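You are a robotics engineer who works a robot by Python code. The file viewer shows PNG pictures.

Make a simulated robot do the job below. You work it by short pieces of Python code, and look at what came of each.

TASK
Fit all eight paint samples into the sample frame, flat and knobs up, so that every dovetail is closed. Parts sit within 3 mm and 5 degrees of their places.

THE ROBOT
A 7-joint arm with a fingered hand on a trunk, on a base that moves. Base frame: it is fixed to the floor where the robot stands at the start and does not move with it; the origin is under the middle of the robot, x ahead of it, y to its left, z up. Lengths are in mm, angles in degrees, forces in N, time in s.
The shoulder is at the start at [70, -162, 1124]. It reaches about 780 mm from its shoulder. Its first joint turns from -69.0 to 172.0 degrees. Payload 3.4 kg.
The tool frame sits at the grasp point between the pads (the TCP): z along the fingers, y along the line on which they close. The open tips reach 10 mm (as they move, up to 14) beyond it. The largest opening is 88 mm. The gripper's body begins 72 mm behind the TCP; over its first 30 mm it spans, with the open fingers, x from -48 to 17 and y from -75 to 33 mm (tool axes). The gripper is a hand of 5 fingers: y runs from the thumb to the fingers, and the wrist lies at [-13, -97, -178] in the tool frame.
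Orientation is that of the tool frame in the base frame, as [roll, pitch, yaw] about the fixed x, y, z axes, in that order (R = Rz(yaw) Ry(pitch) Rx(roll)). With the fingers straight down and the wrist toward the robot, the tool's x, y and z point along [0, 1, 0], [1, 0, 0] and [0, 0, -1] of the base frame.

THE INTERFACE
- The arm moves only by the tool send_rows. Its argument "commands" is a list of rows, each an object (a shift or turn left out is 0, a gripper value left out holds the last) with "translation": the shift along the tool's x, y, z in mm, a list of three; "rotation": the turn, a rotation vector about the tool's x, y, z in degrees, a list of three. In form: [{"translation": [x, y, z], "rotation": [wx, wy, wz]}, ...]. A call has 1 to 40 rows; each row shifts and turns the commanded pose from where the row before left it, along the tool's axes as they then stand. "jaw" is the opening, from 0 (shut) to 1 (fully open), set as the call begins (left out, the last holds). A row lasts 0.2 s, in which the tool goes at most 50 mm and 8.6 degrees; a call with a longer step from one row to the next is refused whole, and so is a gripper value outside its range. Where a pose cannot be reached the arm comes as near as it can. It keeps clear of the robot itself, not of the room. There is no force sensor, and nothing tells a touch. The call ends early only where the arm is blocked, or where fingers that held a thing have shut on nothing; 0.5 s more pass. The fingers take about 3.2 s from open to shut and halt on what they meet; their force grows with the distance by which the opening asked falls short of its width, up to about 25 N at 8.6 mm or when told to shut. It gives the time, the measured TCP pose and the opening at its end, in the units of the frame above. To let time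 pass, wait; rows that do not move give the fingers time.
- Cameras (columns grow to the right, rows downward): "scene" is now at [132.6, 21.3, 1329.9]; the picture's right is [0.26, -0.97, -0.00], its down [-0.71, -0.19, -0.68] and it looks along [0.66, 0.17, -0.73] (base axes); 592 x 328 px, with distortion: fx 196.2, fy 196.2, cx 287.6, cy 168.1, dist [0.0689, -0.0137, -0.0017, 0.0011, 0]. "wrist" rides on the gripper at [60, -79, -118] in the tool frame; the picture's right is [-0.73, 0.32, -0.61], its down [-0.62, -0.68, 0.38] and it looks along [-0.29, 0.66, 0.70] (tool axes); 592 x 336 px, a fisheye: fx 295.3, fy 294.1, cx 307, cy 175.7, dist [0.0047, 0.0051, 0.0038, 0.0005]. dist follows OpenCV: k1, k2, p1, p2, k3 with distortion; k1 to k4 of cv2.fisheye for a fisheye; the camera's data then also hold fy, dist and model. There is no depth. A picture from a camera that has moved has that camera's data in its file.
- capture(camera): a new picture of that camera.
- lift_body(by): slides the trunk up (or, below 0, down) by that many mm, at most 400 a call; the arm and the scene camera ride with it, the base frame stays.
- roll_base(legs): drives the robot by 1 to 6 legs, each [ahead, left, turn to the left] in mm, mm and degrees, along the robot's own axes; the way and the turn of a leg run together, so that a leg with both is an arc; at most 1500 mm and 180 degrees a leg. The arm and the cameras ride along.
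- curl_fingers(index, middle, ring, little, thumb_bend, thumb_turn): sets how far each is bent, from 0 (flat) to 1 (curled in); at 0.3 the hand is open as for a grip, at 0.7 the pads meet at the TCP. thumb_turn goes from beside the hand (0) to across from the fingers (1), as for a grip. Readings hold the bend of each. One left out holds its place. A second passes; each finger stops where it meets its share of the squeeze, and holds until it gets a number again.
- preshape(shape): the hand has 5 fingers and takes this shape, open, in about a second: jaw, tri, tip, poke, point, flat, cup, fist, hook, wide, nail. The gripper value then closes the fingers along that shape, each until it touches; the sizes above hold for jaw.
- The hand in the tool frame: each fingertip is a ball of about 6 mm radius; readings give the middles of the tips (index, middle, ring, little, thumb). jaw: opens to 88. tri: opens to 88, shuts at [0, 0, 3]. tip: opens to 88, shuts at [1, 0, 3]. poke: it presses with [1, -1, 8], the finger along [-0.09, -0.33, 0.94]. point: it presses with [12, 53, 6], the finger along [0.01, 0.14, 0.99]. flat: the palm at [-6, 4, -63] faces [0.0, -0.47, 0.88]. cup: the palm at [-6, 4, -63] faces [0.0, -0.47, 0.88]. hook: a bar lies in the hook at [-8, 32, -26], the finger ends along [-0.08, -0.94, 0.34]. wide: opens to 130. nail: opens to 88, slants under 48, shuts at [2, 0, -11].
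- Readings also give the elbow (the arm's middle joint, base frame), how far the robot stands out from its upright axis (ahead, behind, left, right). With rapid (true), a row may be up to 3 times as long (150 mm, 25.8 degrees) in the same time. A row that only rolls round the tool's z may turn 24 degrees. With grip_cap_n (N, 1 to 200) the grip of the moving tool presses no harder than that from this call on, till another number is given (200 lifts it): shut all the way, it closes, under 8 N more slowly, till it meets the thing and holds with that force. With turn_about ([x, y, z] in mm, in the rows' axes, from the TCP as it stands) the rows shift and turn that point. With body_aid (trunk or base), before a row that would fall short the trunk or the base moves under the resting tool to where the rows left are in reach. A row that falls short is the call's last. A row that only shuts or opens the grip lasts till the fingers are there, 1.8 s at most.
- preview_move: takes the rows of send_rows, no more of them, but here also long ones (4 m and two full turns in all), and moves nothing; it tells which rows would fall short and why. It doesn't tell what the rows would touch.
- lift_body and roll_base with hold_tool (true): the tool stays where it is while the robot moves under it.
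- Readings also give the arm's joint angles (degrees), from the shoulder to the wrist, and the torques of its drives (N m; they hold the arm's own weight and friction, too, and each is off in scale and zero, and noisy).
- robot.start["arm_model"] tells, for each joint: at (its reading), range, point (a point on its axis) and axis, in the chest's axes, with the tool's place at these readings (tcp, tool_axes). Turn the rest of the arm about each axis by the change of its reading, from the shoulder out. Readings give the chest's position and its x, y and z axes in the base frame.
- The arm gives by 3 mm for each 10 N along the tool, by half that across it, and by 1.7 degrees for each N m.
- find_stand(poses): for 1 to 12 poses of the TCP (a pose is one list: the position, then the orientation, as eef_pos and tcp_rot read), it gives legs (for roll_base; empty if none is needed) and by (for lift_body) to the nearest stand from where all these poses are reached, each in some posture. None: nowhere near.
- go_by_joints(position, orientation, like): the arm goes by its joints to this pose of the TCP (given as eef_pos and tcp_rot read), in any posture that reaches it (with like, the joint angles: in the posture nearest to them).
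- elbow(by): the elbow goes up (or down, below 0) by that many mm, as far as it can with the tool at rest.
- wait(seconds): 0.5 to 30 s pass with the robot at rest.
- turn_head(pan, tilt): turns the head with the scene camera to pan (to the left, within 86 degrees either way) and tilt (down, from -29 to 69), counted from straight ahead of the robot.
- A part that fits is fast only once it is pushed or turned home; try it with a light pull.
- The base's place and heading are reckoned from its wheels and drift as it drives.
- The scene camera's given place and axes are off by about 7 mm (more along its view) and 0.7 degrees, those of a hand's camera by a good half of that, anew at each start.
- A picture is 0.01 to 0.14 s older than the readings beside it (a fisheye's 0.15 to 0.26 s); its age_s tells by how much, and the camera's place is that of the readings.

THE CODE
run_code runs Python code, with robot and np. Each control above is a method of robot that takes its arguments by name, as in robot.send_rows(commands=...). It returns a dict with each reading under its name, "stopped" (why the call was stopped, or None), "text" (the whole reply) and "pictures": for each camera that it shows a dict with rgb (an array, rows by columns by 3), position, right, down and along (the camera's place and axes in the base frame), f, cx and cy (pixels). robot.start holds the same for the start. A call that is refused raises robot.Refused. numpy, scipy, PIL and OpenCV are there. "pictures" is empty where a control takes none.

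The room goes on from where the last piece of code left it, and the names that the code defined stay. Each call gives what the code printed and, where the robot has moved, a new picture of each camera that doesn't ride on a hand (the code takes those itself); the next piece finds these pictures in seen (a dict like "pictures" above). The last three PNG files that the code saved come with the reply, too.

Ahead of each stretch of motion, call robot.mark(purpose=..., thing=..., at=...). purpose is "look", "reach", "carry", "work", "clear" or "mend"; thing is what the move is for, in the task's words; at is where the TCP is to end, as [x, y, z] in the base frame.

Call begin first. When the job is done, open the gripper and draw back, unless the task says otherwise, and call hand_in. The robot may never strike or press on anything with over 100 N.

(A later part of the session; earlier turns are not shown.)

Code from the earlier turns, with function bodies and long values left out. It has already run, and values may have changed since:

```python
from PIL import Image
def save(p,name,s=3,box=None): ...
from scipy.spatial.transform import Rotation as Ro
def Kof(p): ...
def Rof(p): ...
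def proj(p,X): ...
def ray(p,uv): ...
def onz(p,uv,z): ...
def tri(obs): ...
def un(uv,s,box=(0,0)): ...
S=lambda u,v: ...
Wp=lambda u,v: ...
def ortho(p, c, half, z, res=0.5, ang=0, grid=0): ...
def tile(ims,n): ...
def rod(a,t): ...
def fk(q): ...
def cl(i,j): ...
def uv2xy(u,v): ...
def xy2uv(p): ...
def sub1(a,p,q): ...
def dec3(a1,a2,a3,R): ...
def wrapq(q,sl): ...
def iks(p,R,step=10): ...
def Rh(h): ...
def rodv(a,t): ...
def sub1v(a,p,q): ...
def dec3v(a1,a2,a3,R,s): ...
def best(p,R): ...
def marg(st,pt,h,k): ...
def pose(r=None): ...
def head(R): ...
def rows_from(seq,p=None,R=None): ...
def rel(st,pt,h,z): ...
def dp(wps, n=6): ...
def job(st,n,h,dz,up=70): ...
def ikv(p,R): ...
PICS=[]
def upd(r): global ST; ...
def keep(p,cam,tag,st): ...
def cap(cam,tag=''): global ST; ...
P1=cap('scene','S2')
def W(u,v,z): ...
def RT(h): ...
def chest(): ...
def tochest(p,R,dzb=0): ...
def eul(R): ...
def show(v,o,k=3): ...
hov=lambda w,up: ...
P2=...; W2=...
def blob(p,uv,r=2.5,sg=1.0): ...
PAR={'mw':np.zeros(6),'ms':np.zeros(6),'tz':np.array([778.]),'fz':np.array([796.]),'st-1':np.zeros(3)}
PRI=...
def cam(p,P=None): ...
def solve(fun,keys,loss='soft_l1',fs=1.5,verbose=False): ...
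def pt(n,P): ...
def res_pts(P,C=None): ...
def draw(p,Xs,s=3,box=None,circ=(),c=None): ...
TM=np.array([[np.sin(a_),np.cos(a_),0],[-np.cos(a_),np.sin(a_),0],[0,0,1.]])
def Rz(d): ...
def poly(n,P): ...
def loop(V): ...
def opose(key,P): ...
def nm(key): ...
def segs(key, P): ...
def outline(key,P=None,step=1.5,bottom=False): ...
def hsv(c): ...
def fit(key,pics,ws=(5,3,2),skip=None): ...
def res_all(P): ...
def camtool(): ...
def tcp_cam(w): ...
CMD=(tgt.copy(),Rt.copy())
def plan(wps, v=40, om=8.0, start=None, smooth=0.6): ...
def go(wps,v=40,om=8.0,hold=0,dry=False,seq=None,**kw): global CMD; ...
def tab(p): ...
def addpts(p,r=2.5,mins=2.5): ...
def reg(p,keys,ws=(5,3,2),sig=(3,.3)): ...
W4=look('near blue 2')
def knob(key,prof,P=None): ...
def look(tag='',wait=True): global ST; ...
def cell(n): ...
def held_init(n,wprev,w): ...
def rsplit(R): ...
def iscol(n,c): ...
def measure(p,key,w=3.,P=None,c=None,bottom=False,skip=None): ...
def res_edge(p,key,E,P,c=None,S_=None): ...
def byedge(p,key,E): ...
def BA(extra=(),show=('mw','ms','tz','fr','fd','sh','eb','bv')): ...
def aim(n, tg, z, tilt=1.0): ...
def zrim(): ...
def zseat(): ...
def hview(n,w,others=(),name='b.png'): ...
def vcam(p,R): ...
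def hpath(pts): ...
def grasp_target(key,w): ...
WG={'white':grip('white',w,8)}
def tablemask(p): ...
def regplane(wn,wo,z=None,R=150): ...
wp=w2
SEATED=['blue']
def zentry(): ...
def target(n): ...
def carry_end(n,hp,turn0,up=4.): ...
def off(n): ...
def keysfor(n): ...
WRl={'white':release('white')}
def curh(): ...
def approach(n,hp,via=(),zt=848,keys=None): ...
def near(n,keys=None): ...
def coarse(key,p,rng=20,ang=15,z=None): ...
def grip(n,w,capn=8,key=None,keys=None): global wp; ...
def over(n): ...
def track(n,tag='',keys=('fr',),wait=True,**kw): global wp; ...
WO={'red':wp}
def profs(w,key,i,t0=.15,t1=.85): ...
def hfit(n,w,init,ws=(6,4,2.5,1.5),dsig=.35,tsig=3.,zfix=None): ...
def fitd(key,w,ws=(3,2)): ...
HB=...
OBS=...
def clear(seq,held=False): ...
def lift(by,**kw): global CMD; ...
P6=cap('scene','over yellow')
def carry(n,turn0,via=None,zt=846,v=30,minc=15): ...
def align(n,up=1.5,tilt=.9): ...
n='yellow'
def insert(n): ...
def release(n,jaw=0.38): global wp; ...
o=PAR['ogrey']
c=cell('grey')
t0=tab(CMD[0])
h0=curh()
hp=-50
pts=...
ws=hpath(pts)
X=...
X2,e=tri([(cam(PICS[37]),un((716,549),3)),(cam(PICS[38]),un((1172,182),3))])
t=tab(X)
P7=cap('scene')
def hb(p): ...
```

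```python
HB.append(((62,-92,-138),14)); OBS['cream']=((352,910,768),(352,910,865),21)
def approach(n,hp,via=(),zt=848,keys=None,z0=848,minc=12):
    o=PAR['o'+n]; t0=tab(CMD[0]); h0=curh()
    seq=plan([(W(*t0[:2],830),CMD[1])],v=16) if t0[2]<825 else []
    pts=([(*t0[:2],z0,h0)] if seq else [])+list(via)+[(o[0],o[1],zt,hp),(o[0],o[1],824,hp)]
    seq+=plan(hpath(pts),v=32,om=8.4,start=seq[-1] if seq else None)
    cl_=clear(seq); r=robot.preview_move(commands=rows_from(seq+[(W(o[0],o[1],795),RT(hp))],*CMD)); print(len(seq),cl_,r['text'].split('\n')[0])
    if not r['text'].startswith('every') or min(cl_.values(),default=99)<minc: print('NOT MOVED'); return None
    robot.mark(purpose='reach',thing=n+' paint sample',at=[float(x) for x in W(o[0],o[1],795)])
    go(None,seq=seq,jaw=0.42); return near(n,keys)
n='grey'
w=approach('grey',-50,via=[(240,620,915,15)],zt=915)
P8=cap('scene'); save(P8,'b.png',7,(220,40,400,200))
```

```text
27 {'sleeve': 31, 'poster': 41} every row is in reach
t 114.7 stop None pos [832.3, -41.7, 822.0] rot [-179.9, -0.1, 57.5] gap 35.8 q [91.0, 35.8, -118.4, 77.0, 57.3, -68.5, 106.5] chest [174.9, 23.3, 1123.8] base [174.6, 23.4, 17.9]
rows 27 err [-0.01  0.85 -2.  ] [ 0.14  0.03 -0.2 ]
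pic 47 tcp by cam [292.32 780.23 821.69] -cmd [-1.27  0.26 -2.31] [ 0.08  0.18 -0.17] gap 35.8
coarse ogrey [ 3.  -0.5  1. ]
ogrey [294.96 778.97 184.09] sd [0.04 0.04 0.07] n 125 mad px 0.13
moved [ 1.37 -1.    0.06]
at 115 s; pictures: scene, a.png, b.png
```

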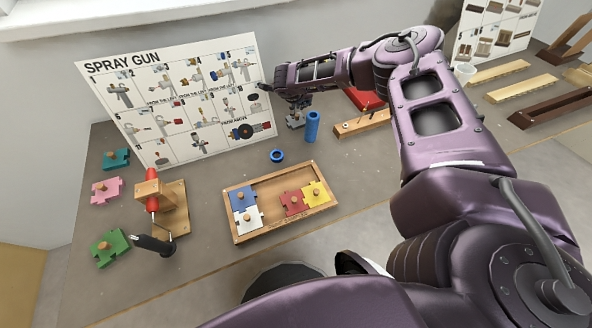

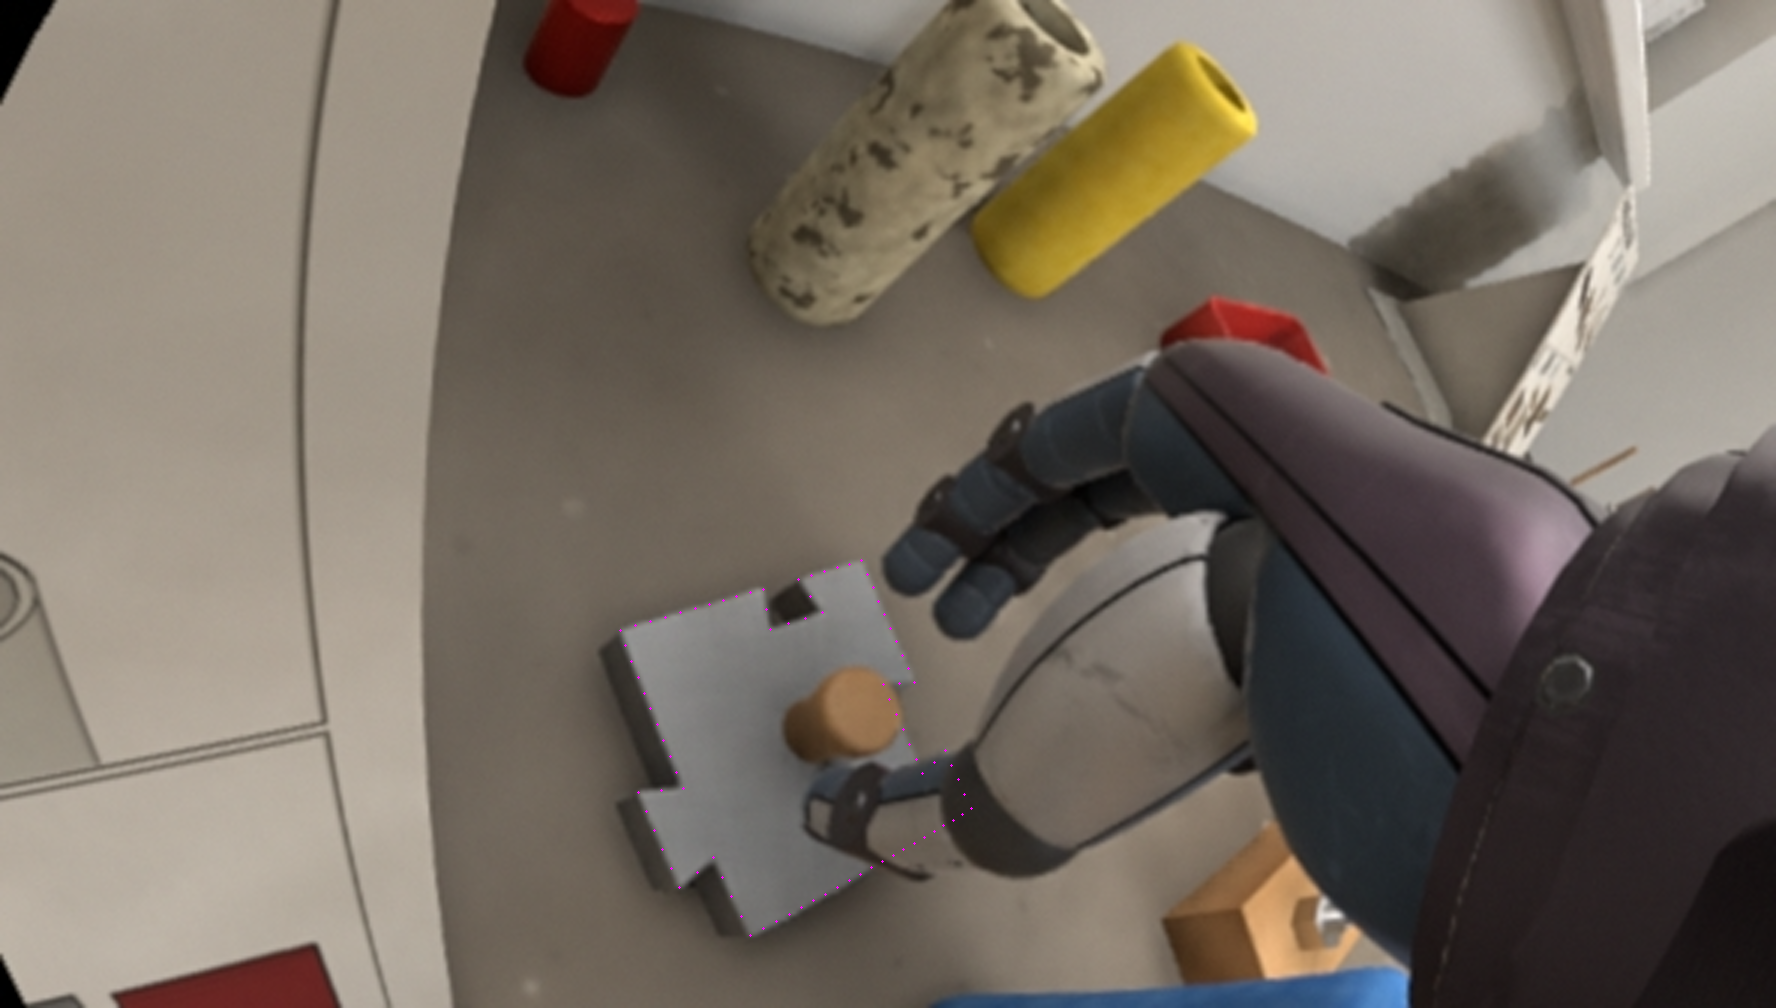

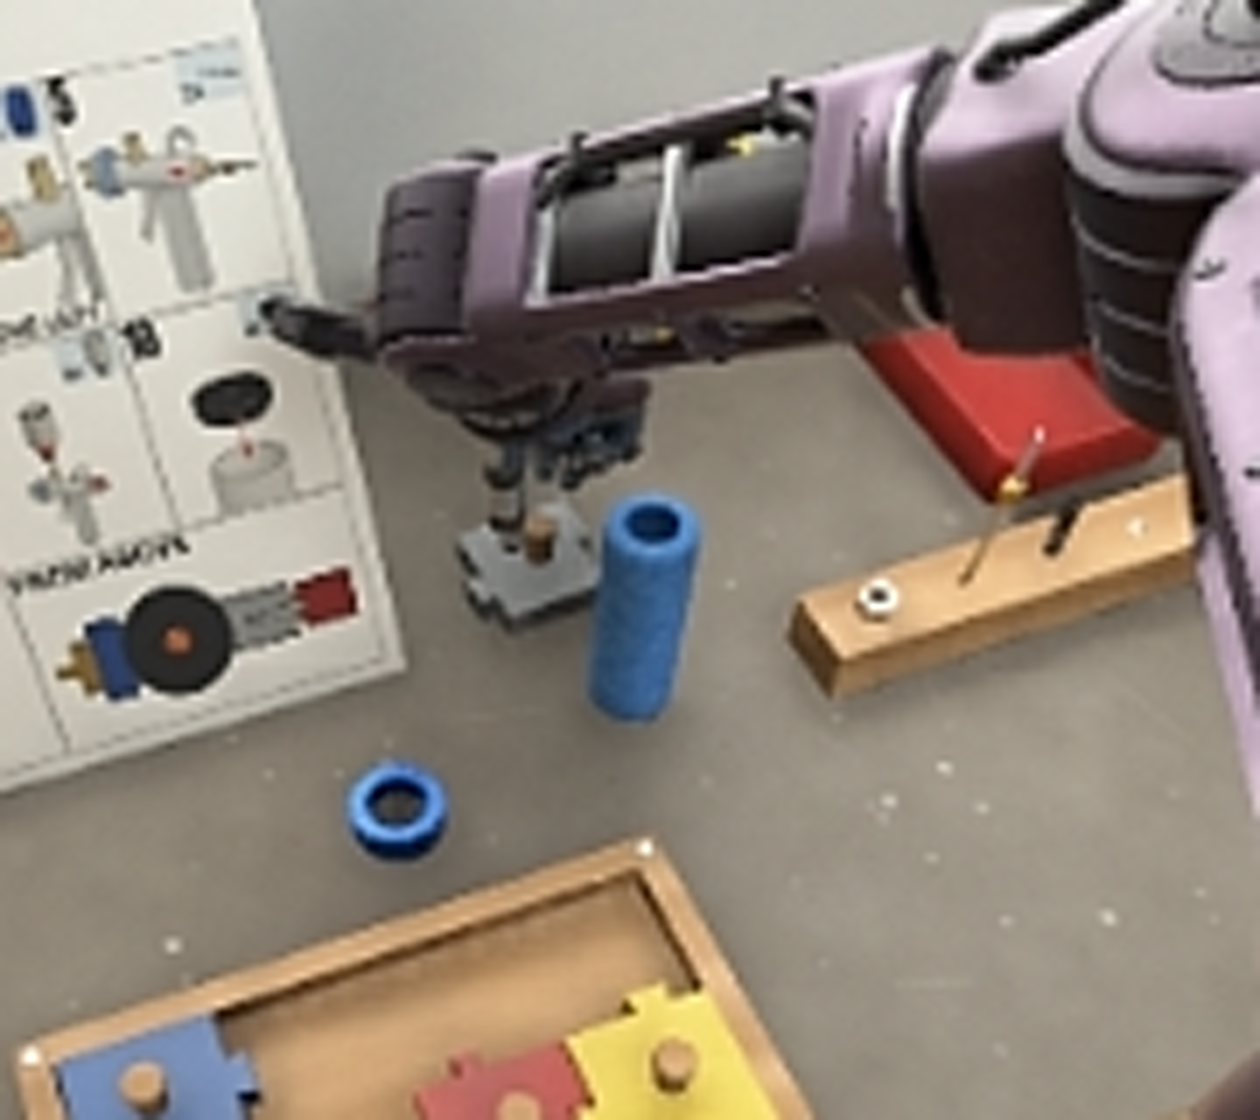

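```python
PAR['ogrey']=np.array([293.59,779.97,184.03]); reg(w,['ogrey'],(5,3,1.5),(1,.13)); fit('ogrey',[w],(2,))
grip('grey',w);
```

```text
reg 47 shift [-1.18  0.91 -1.18] turn [ 0.09 -0.13 -0.01] n 125 mad 0.12
ogrey [293.59 779.97 184.04] sd [0.04 0.03 0.07] n 125 mad px 0.12
grasp at [295.46 779.57 797.62]
t 116.2 stop None pos [833.9, -43.9, 798.7] rot [-179.9, -0.1, 57.5] gap 35.8 q [87.8, 34.9, -118.3, 74.4, 55.6, -66.3, 107.2] chest [175.0, 23.4, 1123.8] base [174.6, 23.4, 17.9]
rows 3 err [1.41 0.56 1.08] [ 0.14  0.03 -0.2 ]
t 118.1 stop None pos [833.8, -44.2, 798.8] rot [-179.9, -0.1, 57.5] gap 6.4 q [87.9, 35.0, -118.3, 74.5, 55.6, -66.3, 107.2] chest [175.0, 23.3, 1123.8] base [174.6, 23.4, 17.9]
pic 49 tcp by cam [295.55 779.85 797.47] -cmd [ 0.09  0.28 -0.15] [ 0.    0.19 -0.14] gap 6.4
regplane 41 shift [-0.25 -0.51  1.57] sd [0.24 0.19 0.2 ] res [-4.8 -1.8  5.3 -0.1 -4.7  1.2 -5.4  0.1  5.7 -2.  -4.3  0.3  5.1 -1.3 -5.  -1.1 -2.4 -1.   5.1 -6.4 -5.1 -1.   4.4  3.1  4.6 -0.9  4.   5.7 -5.5  3.2  3.7
 -3.9  3.1 -7.  -4.8 -2.2 -3.5 -1.3  2.8 -2.4 -5.1  1.6  1.9 -8.8  2.6  0.4  1.9 -2.4 -6.9  1.8 -4.6 -0.1  3.4 11.   3.3 11.1 -4.6  0.3 -1.4 11.3  2.9  9.9
 -4.7 -7.8  0.   0.5 -4.   9.8  0.1 -2.8 -0.5 -4.  -0.7  1.1  3.3  2.2 -4.8 -7.  -3.7  2.6  2.3 10.9]
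lay at [293.59 779.97 782.55] 184.042241312146
hgrey [296.06 778.92 785.39 183.57  -0.36   1.75] dl [0.12] n 157 mad 0.11 dist 168.47 -> 167.63
t 118.6 [[7.2, 8.5, 3.1], [-6.9, 8.6, 2.7], [-0.1, -10.8, 4.0]] [0.68, 0.67, 1.0, 1.0, 0.66, 1.0]
at 119 s; pictures: scene, b.png
```

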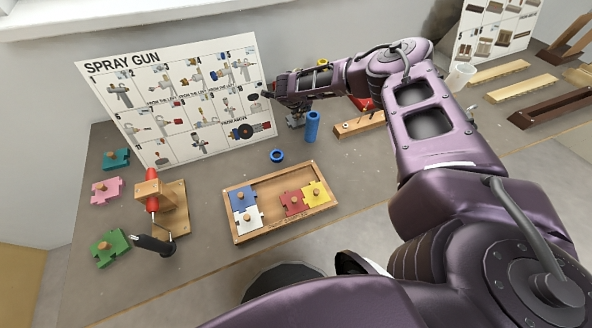

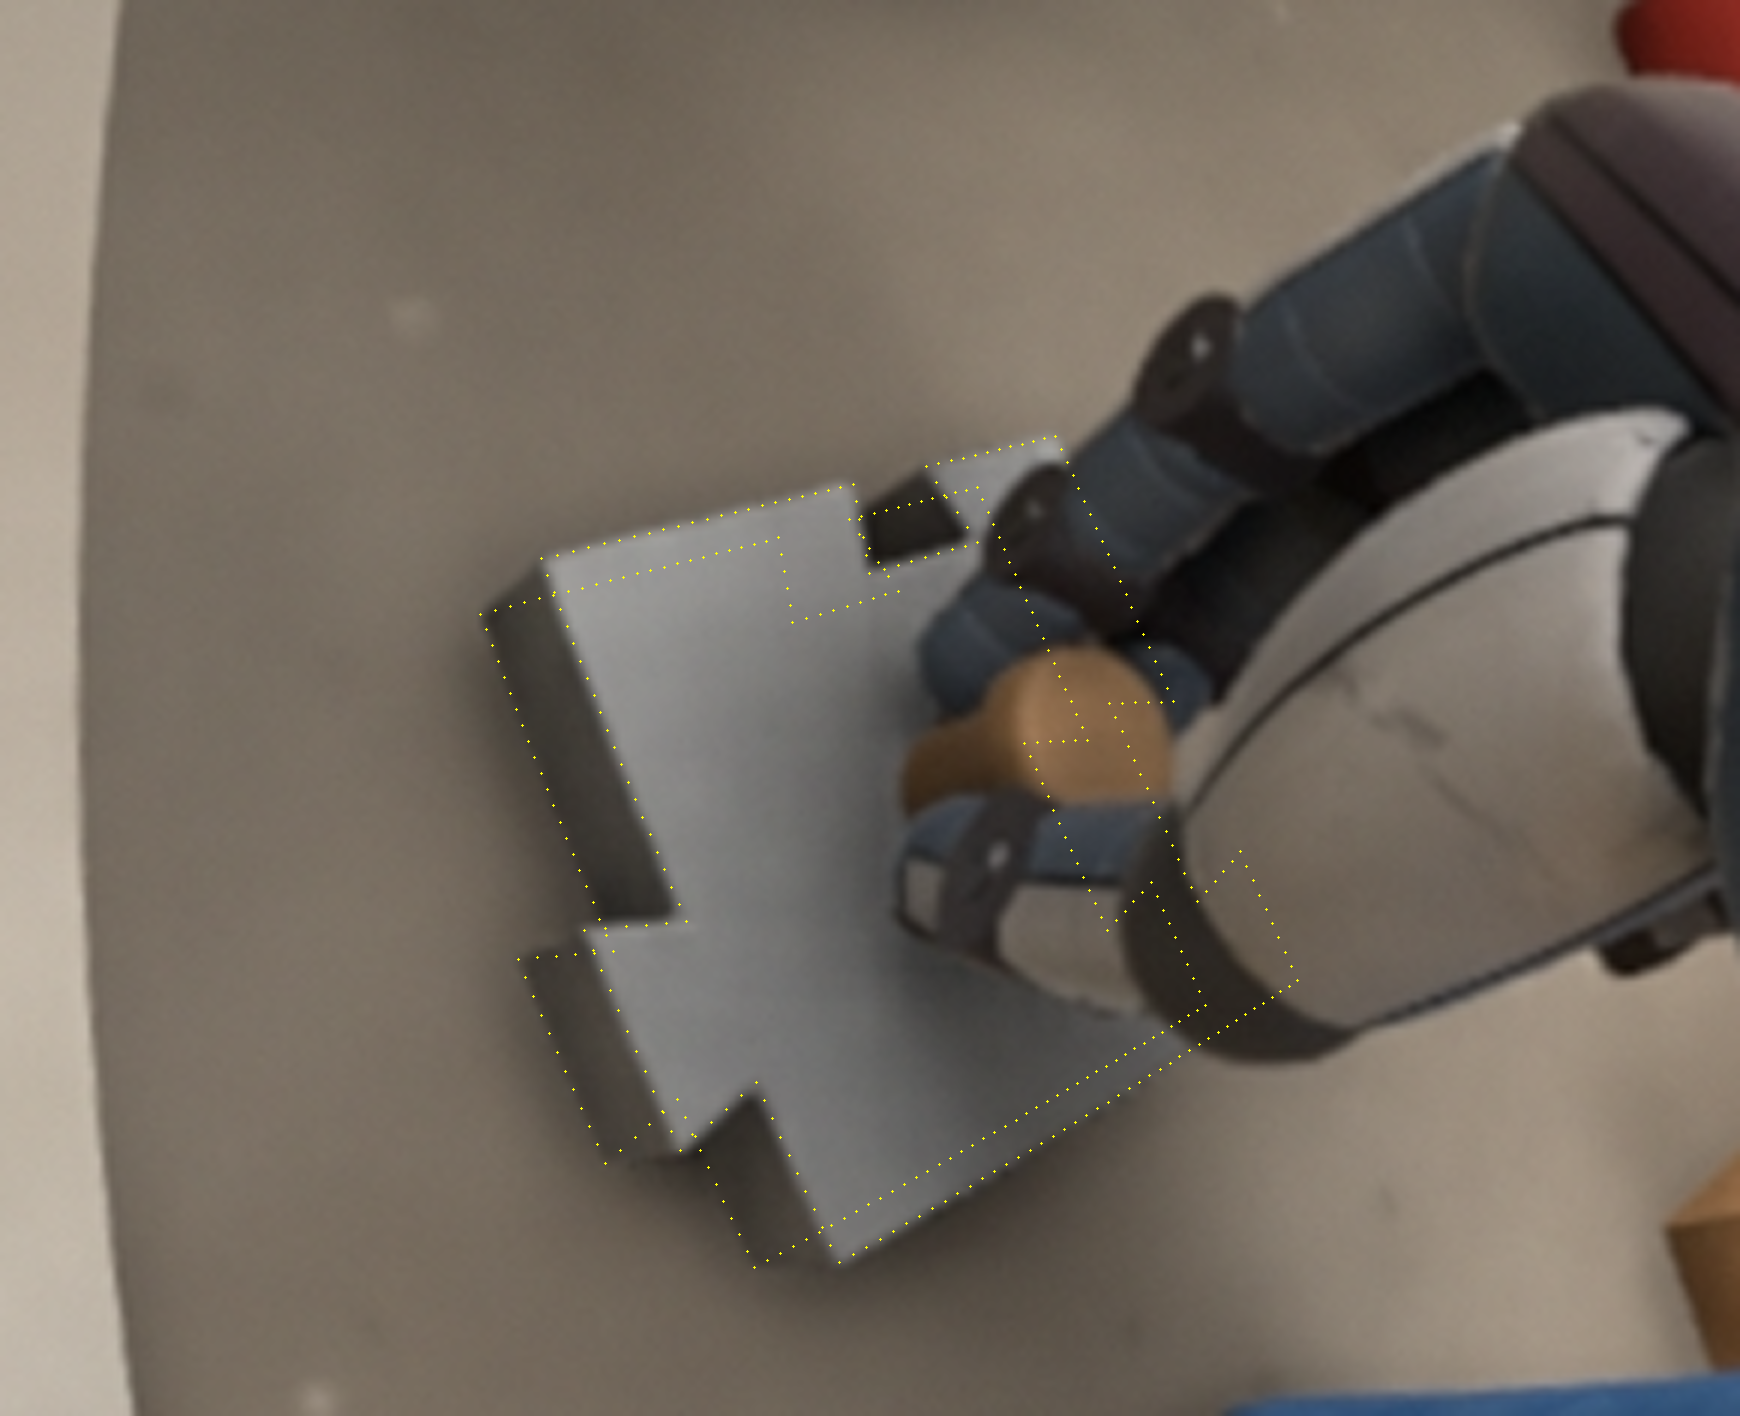

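```python
def regspecks(wn,wo,px,z=None):
    z=z or PAR['tz'][0]; k='j%d'%wn['id']; PAR[k]=np.zeros(6); PRI[k]=(np.zeros(6),np.r_[[1.5]*3,[.1]*3]); X=[];U=[]
    for uv in px:
        b,s=blob(wo,un(uv,3),3,2.); x=onz(cam(wo),[b],z)[0]; u=proj(cam(wn),x)[0]
        if not(5<u[0]<587 and 5<u[1]<333): continue
        b2,s2=blob(wn,u,5,2.)
        if s>.5 and s2>.5: X.append(x);U.append(b2)
    fn=lambda P:((proj(cam(wn,P),X)-U)/.25).ravel(); sd,_=solve(fn,[k],'cauchy')
    print('specks',len(X),'shift',tab(wn['R0']@PAR[k][:3]),'sd',sd[k][:3],'res',(fn(PAR)*.25).round(1))
w2=WG['grey']; regspecks(w2,w,[(572,507),(531,987),(989,343),(721,90)])
t,_=opose('ogrey',PAR); hfit('grey',w2,np.r_[t+[1.5,-.5,0],183.6,0,0],dsig=3); hfit('grey',w2,PAR['hgrey'],dsig=3); print(t)
wp=w2
carry('grey',176,via=[(295,780,928,-50),(250,680,925,-25)],zt=856,minc=12)
```

```text
specks 4 shift [-1.52  1.55 -0.73] sd [0.3  0.37 0.26] res [-0.1  0.4 -0.1 -0.1  0.1 -0.1  0.4 -0.1]
hgrey [295.1  781.16 783.38 183.58  -0.31   1.6 ] dl [0.11] n 157 mad 0.11 dist 168.18 -> 167.59
hgrey [295.06 781.15 783.44 183.58  -0.33   1.6 ] dl [0.1] n 157 mad 0.11 dist 167.59 -> 167.52
[293.59 779.97 782.55]
end [156.45 549.51 822.99 125.82]
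30 {'sleeve': 11, 'poster': 42} every row is in reach
NOT MOVED
at 119 s; pictures: scene
```

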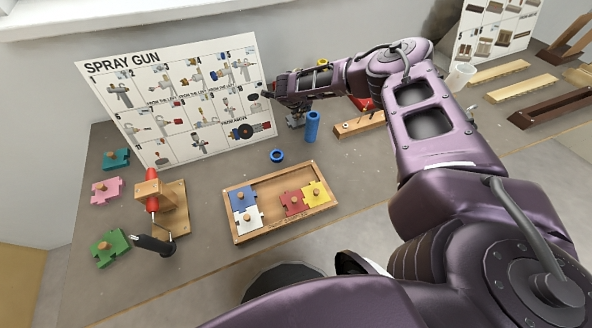

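```python
carry('grey',176,via=[(295,781,938,-50),(250,680,935,-25)],zt=856,minc=14)
```

```text
end [156.45 549.51 822.99 125.82]
31 {'sleeve': 20, 'poster': 42} every row is in reach
t 125.5 stop None pos [572.6, 18.7, 824.7] rot [179.9, 0.1, -126.5] gap 7.1 q [88.3, 49.8, -112.4, 104.7, 123.1, -59.7, -87.9] chest [174.3, 22.3, 1125.3] base [174.6, 23.4, 17.9]
rows 31 err [1.54 0.67 1.71] [ 0.14  0.02 -0.02]
pic 50 tcp by cam [154.92 550.39 824.31] -cmd [-1.53  0.88  1.32] [ 0.05  0.12 -0.08] gap 7.1
reg 50 shift [0.8  0.33 0.16] turn [0.18 0.01 0.12] n 570 mad 0.17
rigid [154.74 551.27 811.08  -0.34   0.55  -1.37]
hgrey [154.56 551.73 811.28   1.98  -0.62  -2.81] dl [0.24] n 150 mad 0.13 dist 167.52 -> 167.48
t 126.0 [[7.4, 7.5, 2.3], [-8.0, 8.6, 3.4], [-0.9, -11.6, 1.8]] [0.69, 0.68, 1.0, 1.0, 0.66, 1.0]
OFF bottom [-1.46  3.67  2.58] above entry 6.46 above seat 20.96 tilt [-0.62 -2.81]
at 126 s; pictures: scene, b.png, a.png
```

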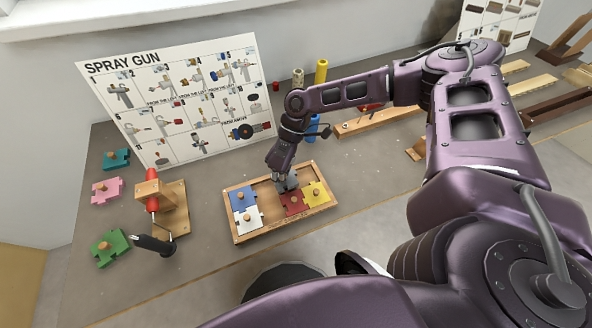

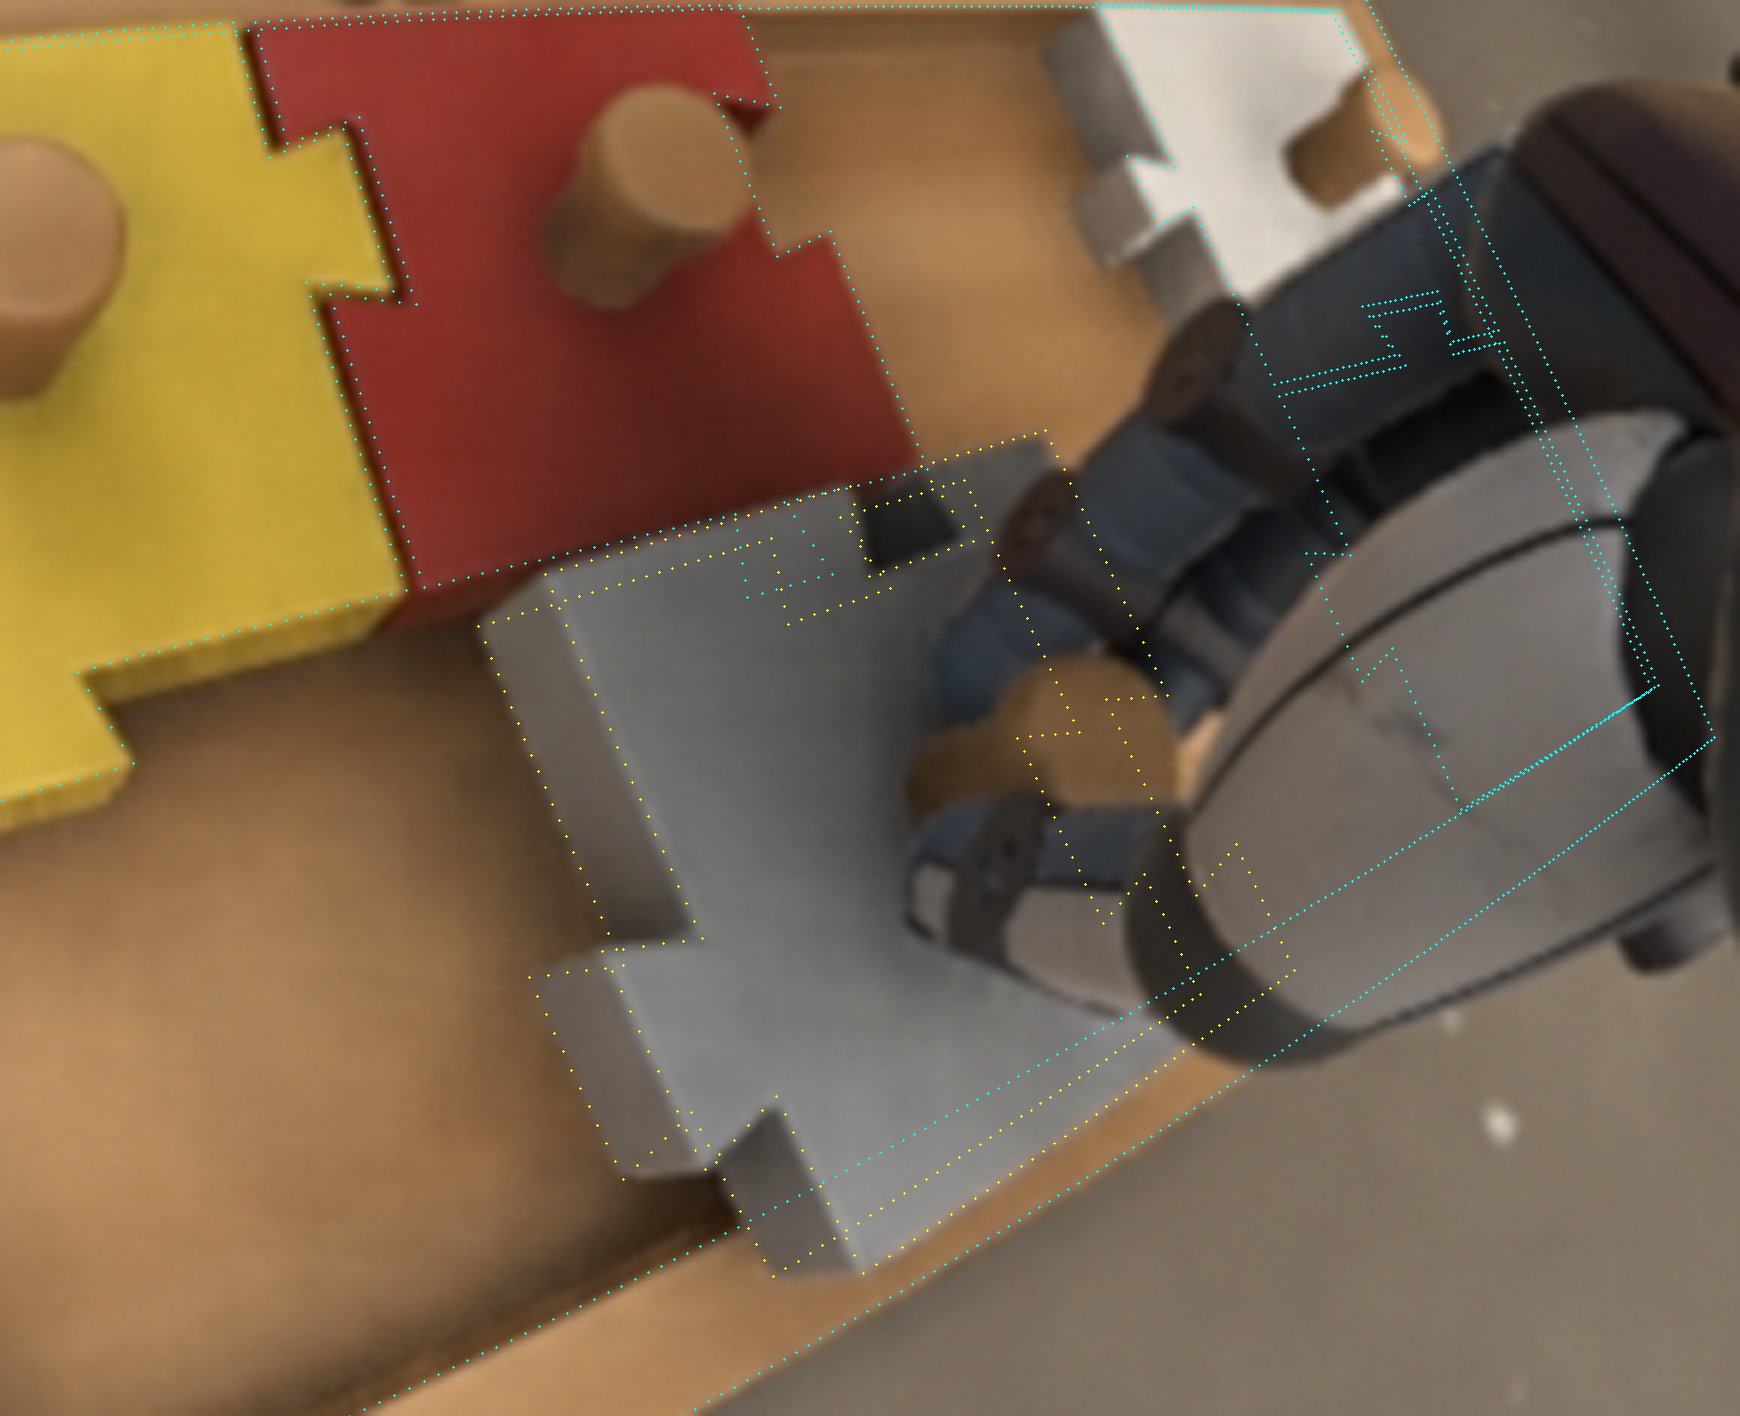

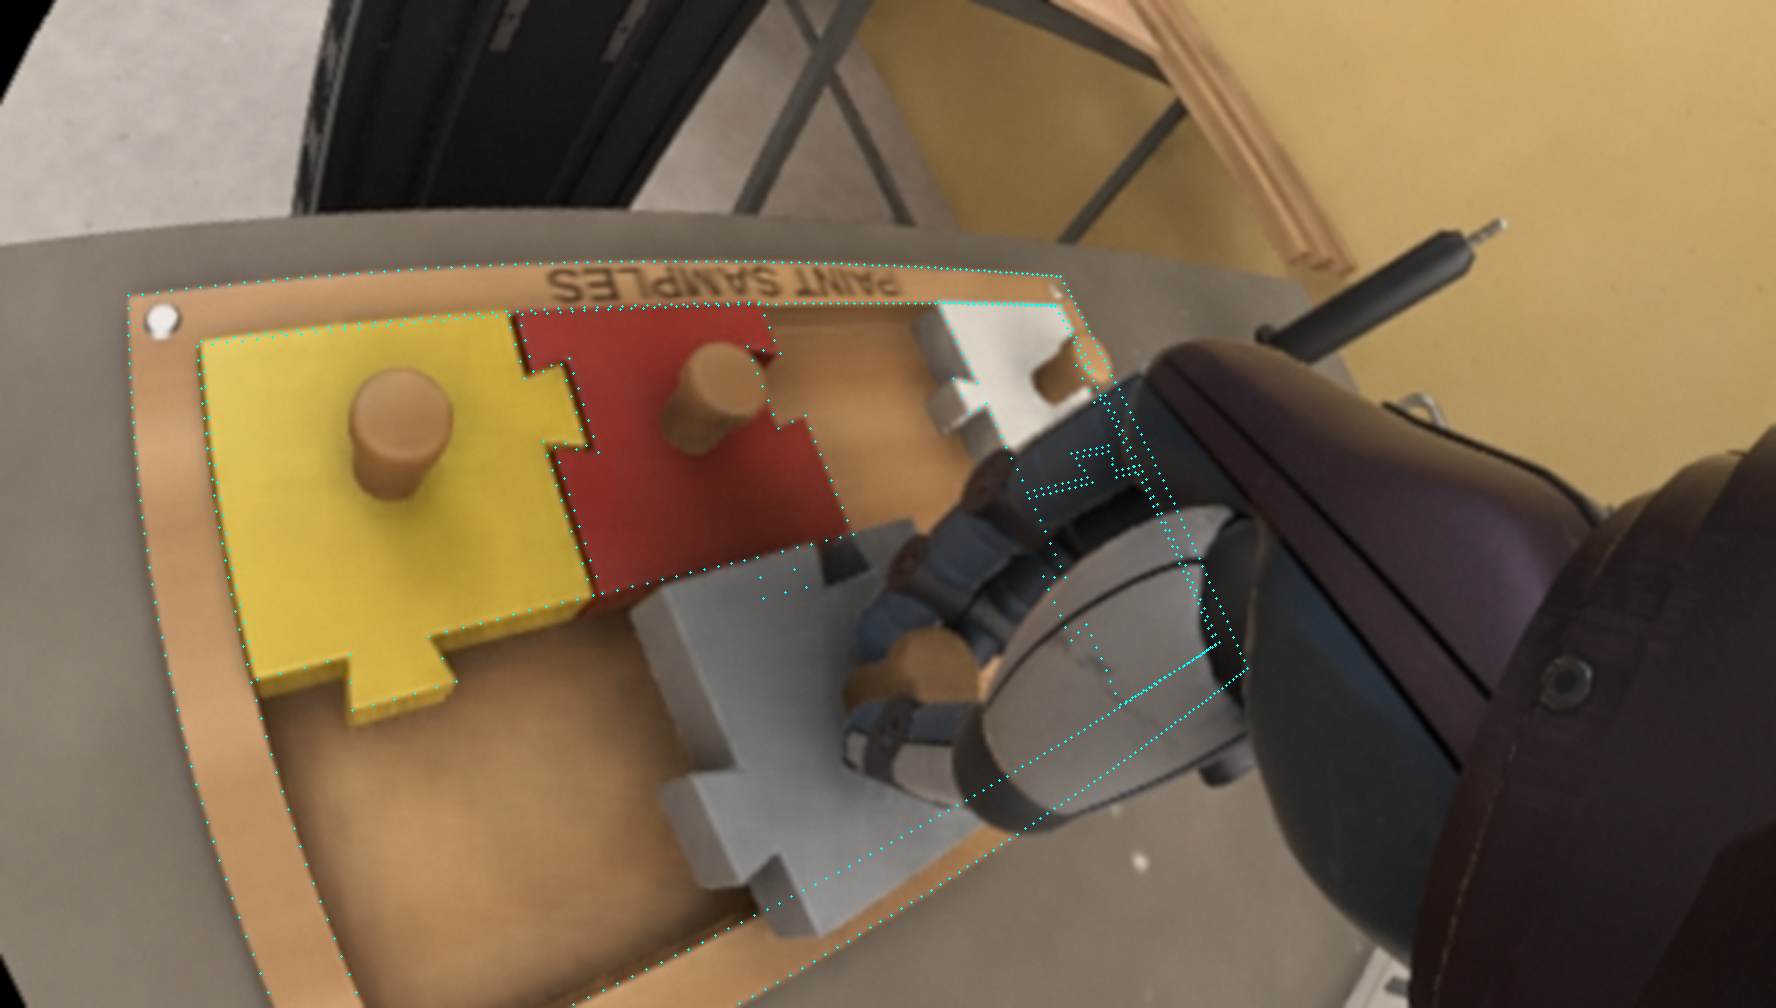

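```python
reg(wp,['fr'],(3,1.5),(1,.13))
for m in('red','yellow'): fitd('s'+m,wp)
reg(wp,keysfor(n),(3,1.5),(1,.13)); hfit(n,wp,PAR['hgrey'],(3,1.5)); off(n)
e=align(n,2.5)
```

```text
reg 50 shift [ 0.64  1.24 -0.49] turn [-0.16 -0.07  0.17] n 258 mad 0.23
sred [156.6  481.88  -0.88] off cell [ 0.07 -0.31 -0.39] sd [0.06 0.04 0.1 ] dl [0.] n 129
syellow [222.97 480.94  -0.48] off cell [ 0.53 -0.69  0.  ] sd [0.03 0.02 0.05] dl [0.13] n 212
reg 50 shift [ 1.13  0.6  -0.61] turn [0.01 0.09 0.12] n 590 mad 0.13
hgrey [154.92 551.63 810.99   1.97  -0.78  -2.67] dl [0.14] n 150 mad 0.12 dist 167.07 -> 167.07
OFF bottom [-1.53  3.48  2.58] above entry 6.18 above seat 20.67 tilt [-0.78 -2.67]
t 127.9 stop None pos [569.7, 14.7, 819.8] rot [178.4, 1.9, -129.0] gap 7.1 q [86.8, 52.6, -112.0, 106.4, 122.8, -56.8, -88.6] chest [174.3, 22.2, 1125.3] base [174.6, 23.4, 17.9]
rows 4 err [1.58 0.34 0.58] [-0.02  0.1   0.09]
pic 51 tcp by cam [158.46 545.4  819.22] -cmd [-0.59 -0.2   0.  ] [-0.08 -0.15  0.13] gap 7.1
reg 51 shift [ 0.82  0.63 -0.98] turn [0.05 0.11 0.03] n 523 mad 0.15
rigid [157.67 547.05 805.62  -0.47  -0.19  -0.52]
hgrey [157.73 547.05 805.56  -0.56  -0.35  -0.9 ] dl [0.1] n 150 mad 0.13 dist 167.07 -> 167.08
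t 128.4 [[7.4, 7.5, 2.3], [-8.0, 8.6, 3.4], [-0.9, -11.6, 1.8]] [0.69, 0.68, 1.0, 1.0, 0.66, 1.0]
OFF bottom [ 0.84 -0.99  0.05] above entry 0.75 above seat 15.24 tilt [-0.35 -0.9 ]
at 128 s; pictures: scene, b.png
```

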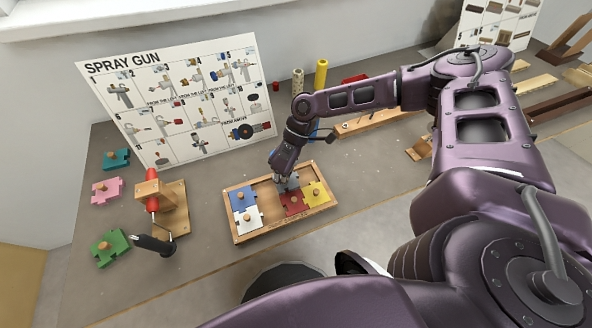

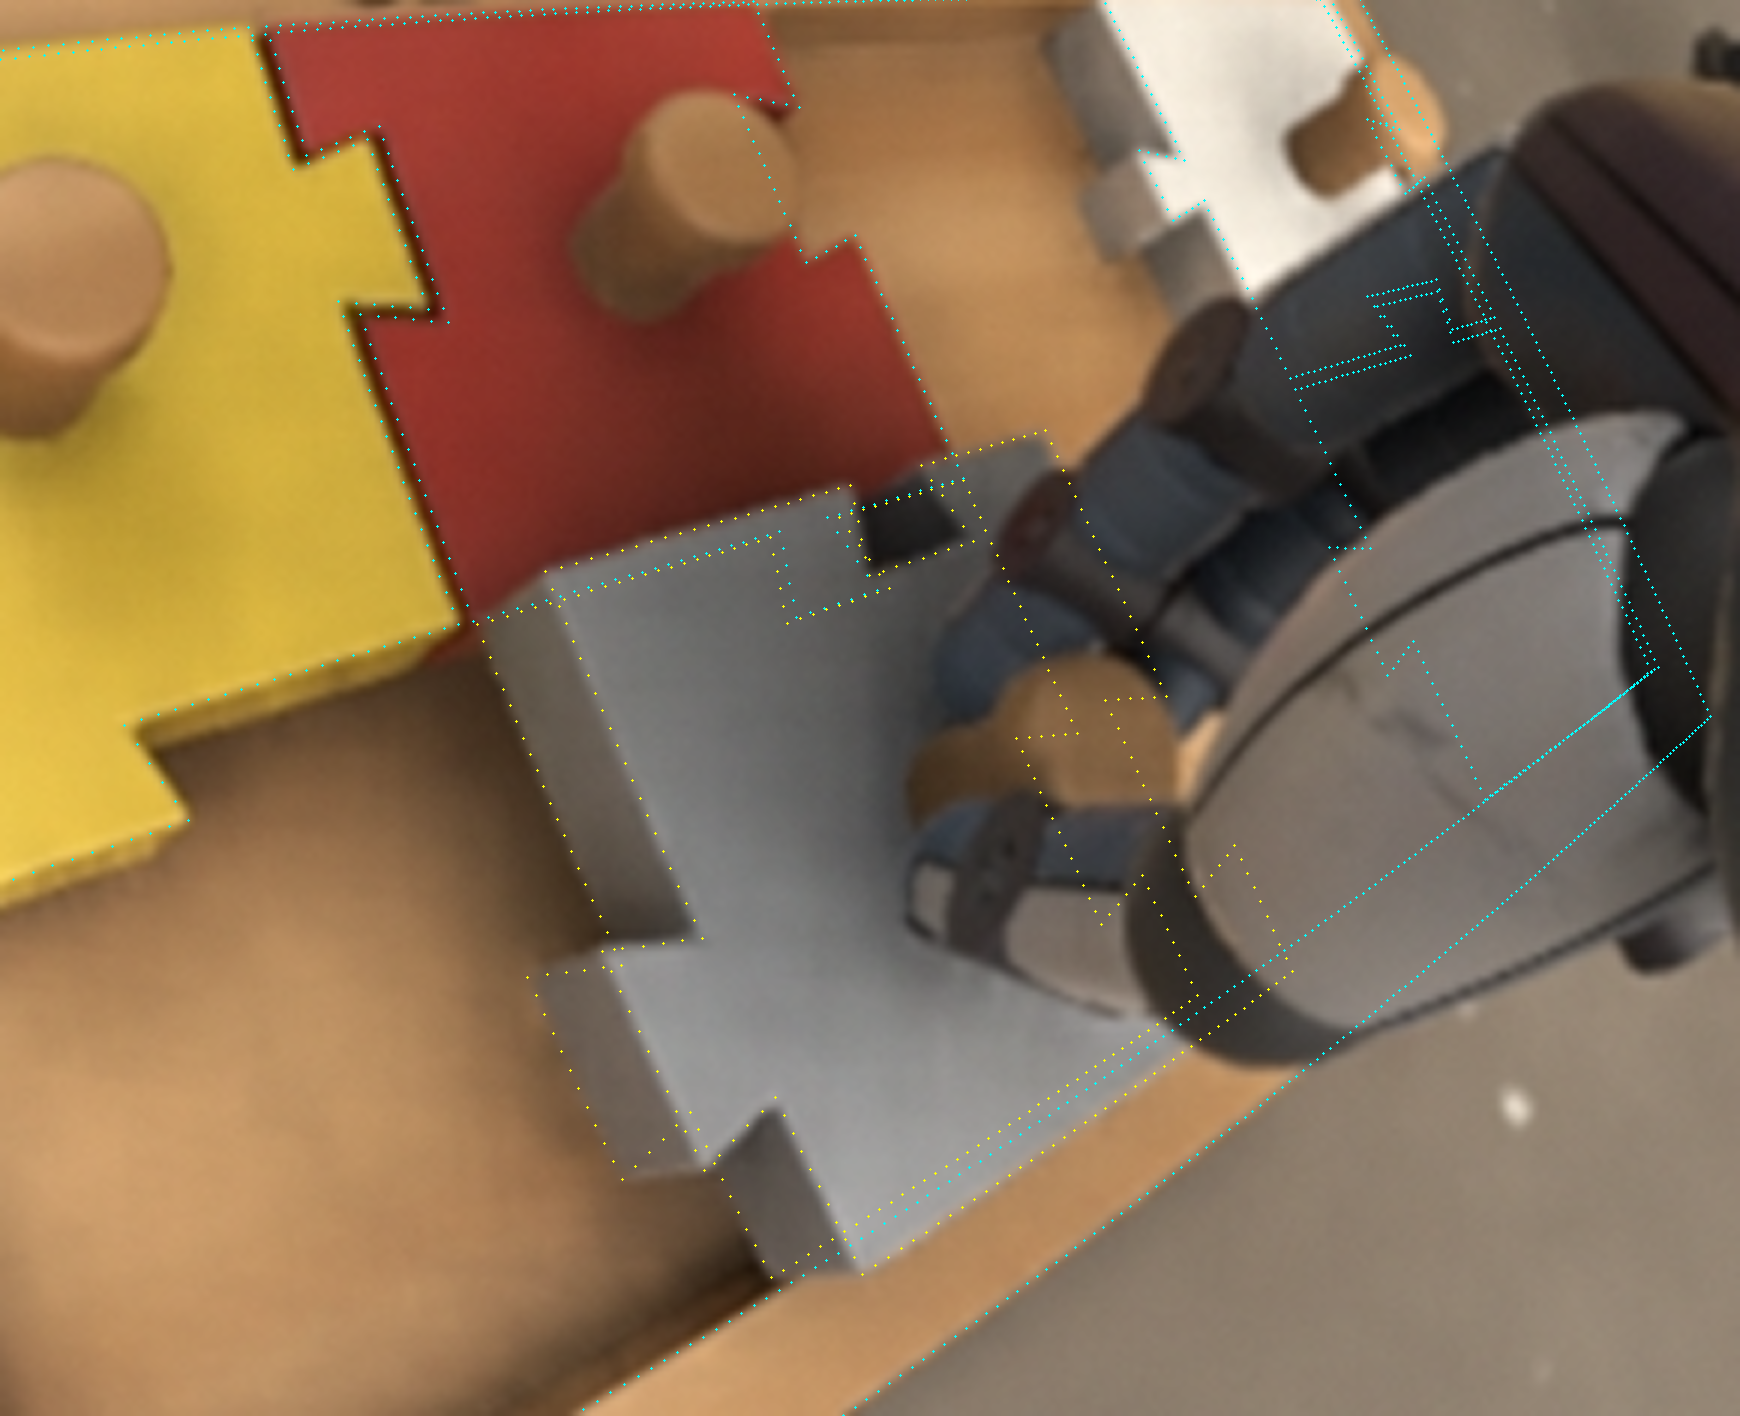

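```python
def aim(n,tg,z,tilt=1.0):
    h=PAR['h'+n]; D=Rz((tg[2]-h[3]+180)%360-180)@Ro.from_rotvec([-h[4]*tilt,-h[5]*tilt,0],degrees=True).as_matrix()
    b=D@opose('h'+n,PAR)[1]@[0,0,-PAR['sh'][8]]
    p=np.r_[tg[:2]-b[:2],z]+D@(tab(CMD[0])-h[:3]); return TM@p,TM@D@TM.T@CMD[1]
insert(n)
```

```text
t 129.5 stop None pos [568.8, 16.7, 811.5] rot [178.4, 1.9, -129.0] gap 7.1 q [85.6, 52.0, -111.9, 105.5, 122.5, -56.3, -89.1] chest [174.4, 22.3, 1125.3] base [174.6, 23.4, 17.9]
rows 5 err [-0.01  1.24 -0.47] [-0.02  0.1   0.13]
pic 52 tcp by cam [157.41 547.12 812.22] -cmd [-0.8   0.54  0.25] [0.02 0.01 0.05] gap 7.1
reg 52 shift [ 0.73  0.41 -0.81] turn [-0.08 -0.01  0.16] n 559 mad 0.13
rigid [156.81 548.04 798.5   -0.56  -0.38  -0.85]
hgrey [156.86 547.98 798.46  -0.28  -0.81  -1.17] dl [0.09] n 148 mad 0.14 dist 167.08 -> 167.08
t 130.0 [[7.4, 7.5, 2.3], [-8.0, 8.6, 3.4], [-0.9, -11.6, 1.8]] [0.69, 0.67, 1.0, 1.0, 0.66, 1.0]
OFF bottom [ 0.04 -0.17  0.32] above entry -6.35 above seat 8.14 tilt [-0.81 -1.17]
t 131.1 stop None pos [568.6, 17.1, 803.9] rot [178.4, 1.9, -129.4] gap 7.1 q [84.5, 51.6, -111.9, 104.8, 122.2, -55.4, -89.3] chest [174.3, 22.2, 1125.4] base [174.6, 23.4, 17.9]
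rows 4 err [-0.42  1.51  0.37] [-0.02  0.1  -0.  ]
pic 53 tcp by cam [156.45 546.58 804.93] -cmd [-1.7  -0.25  1.4 ] [-0.1  -0.03 -0.18] gap 7.1
reg 53 shift [ 1.47  0.19 -1.55] turn [0.18 0.15 0.1 ] n 582 mad 0.25
rigid [156.31 547.89 790.75  -0.84  -0.68  -1.05]
hgrey [155.95 548.05 791.04  -0.62   0.55   0.81] dl [0.04] n 157 mad 0.11 dist 167.08 -> 167.10
t 131.6 [[7.4, 7.5, 2.3], [-8.0, 8.6, 3.4], [-0.9, -11.6, 1.8]] [0.69, 0.68, 1.0, 1.0, 0.66, 1.0]
OFF bottom [-1.37  0.24 -0.02] above entry -13.78 above seat 0.72 tilt [0.55 0.81]
at 132 s; pictures: scene, b.png
```

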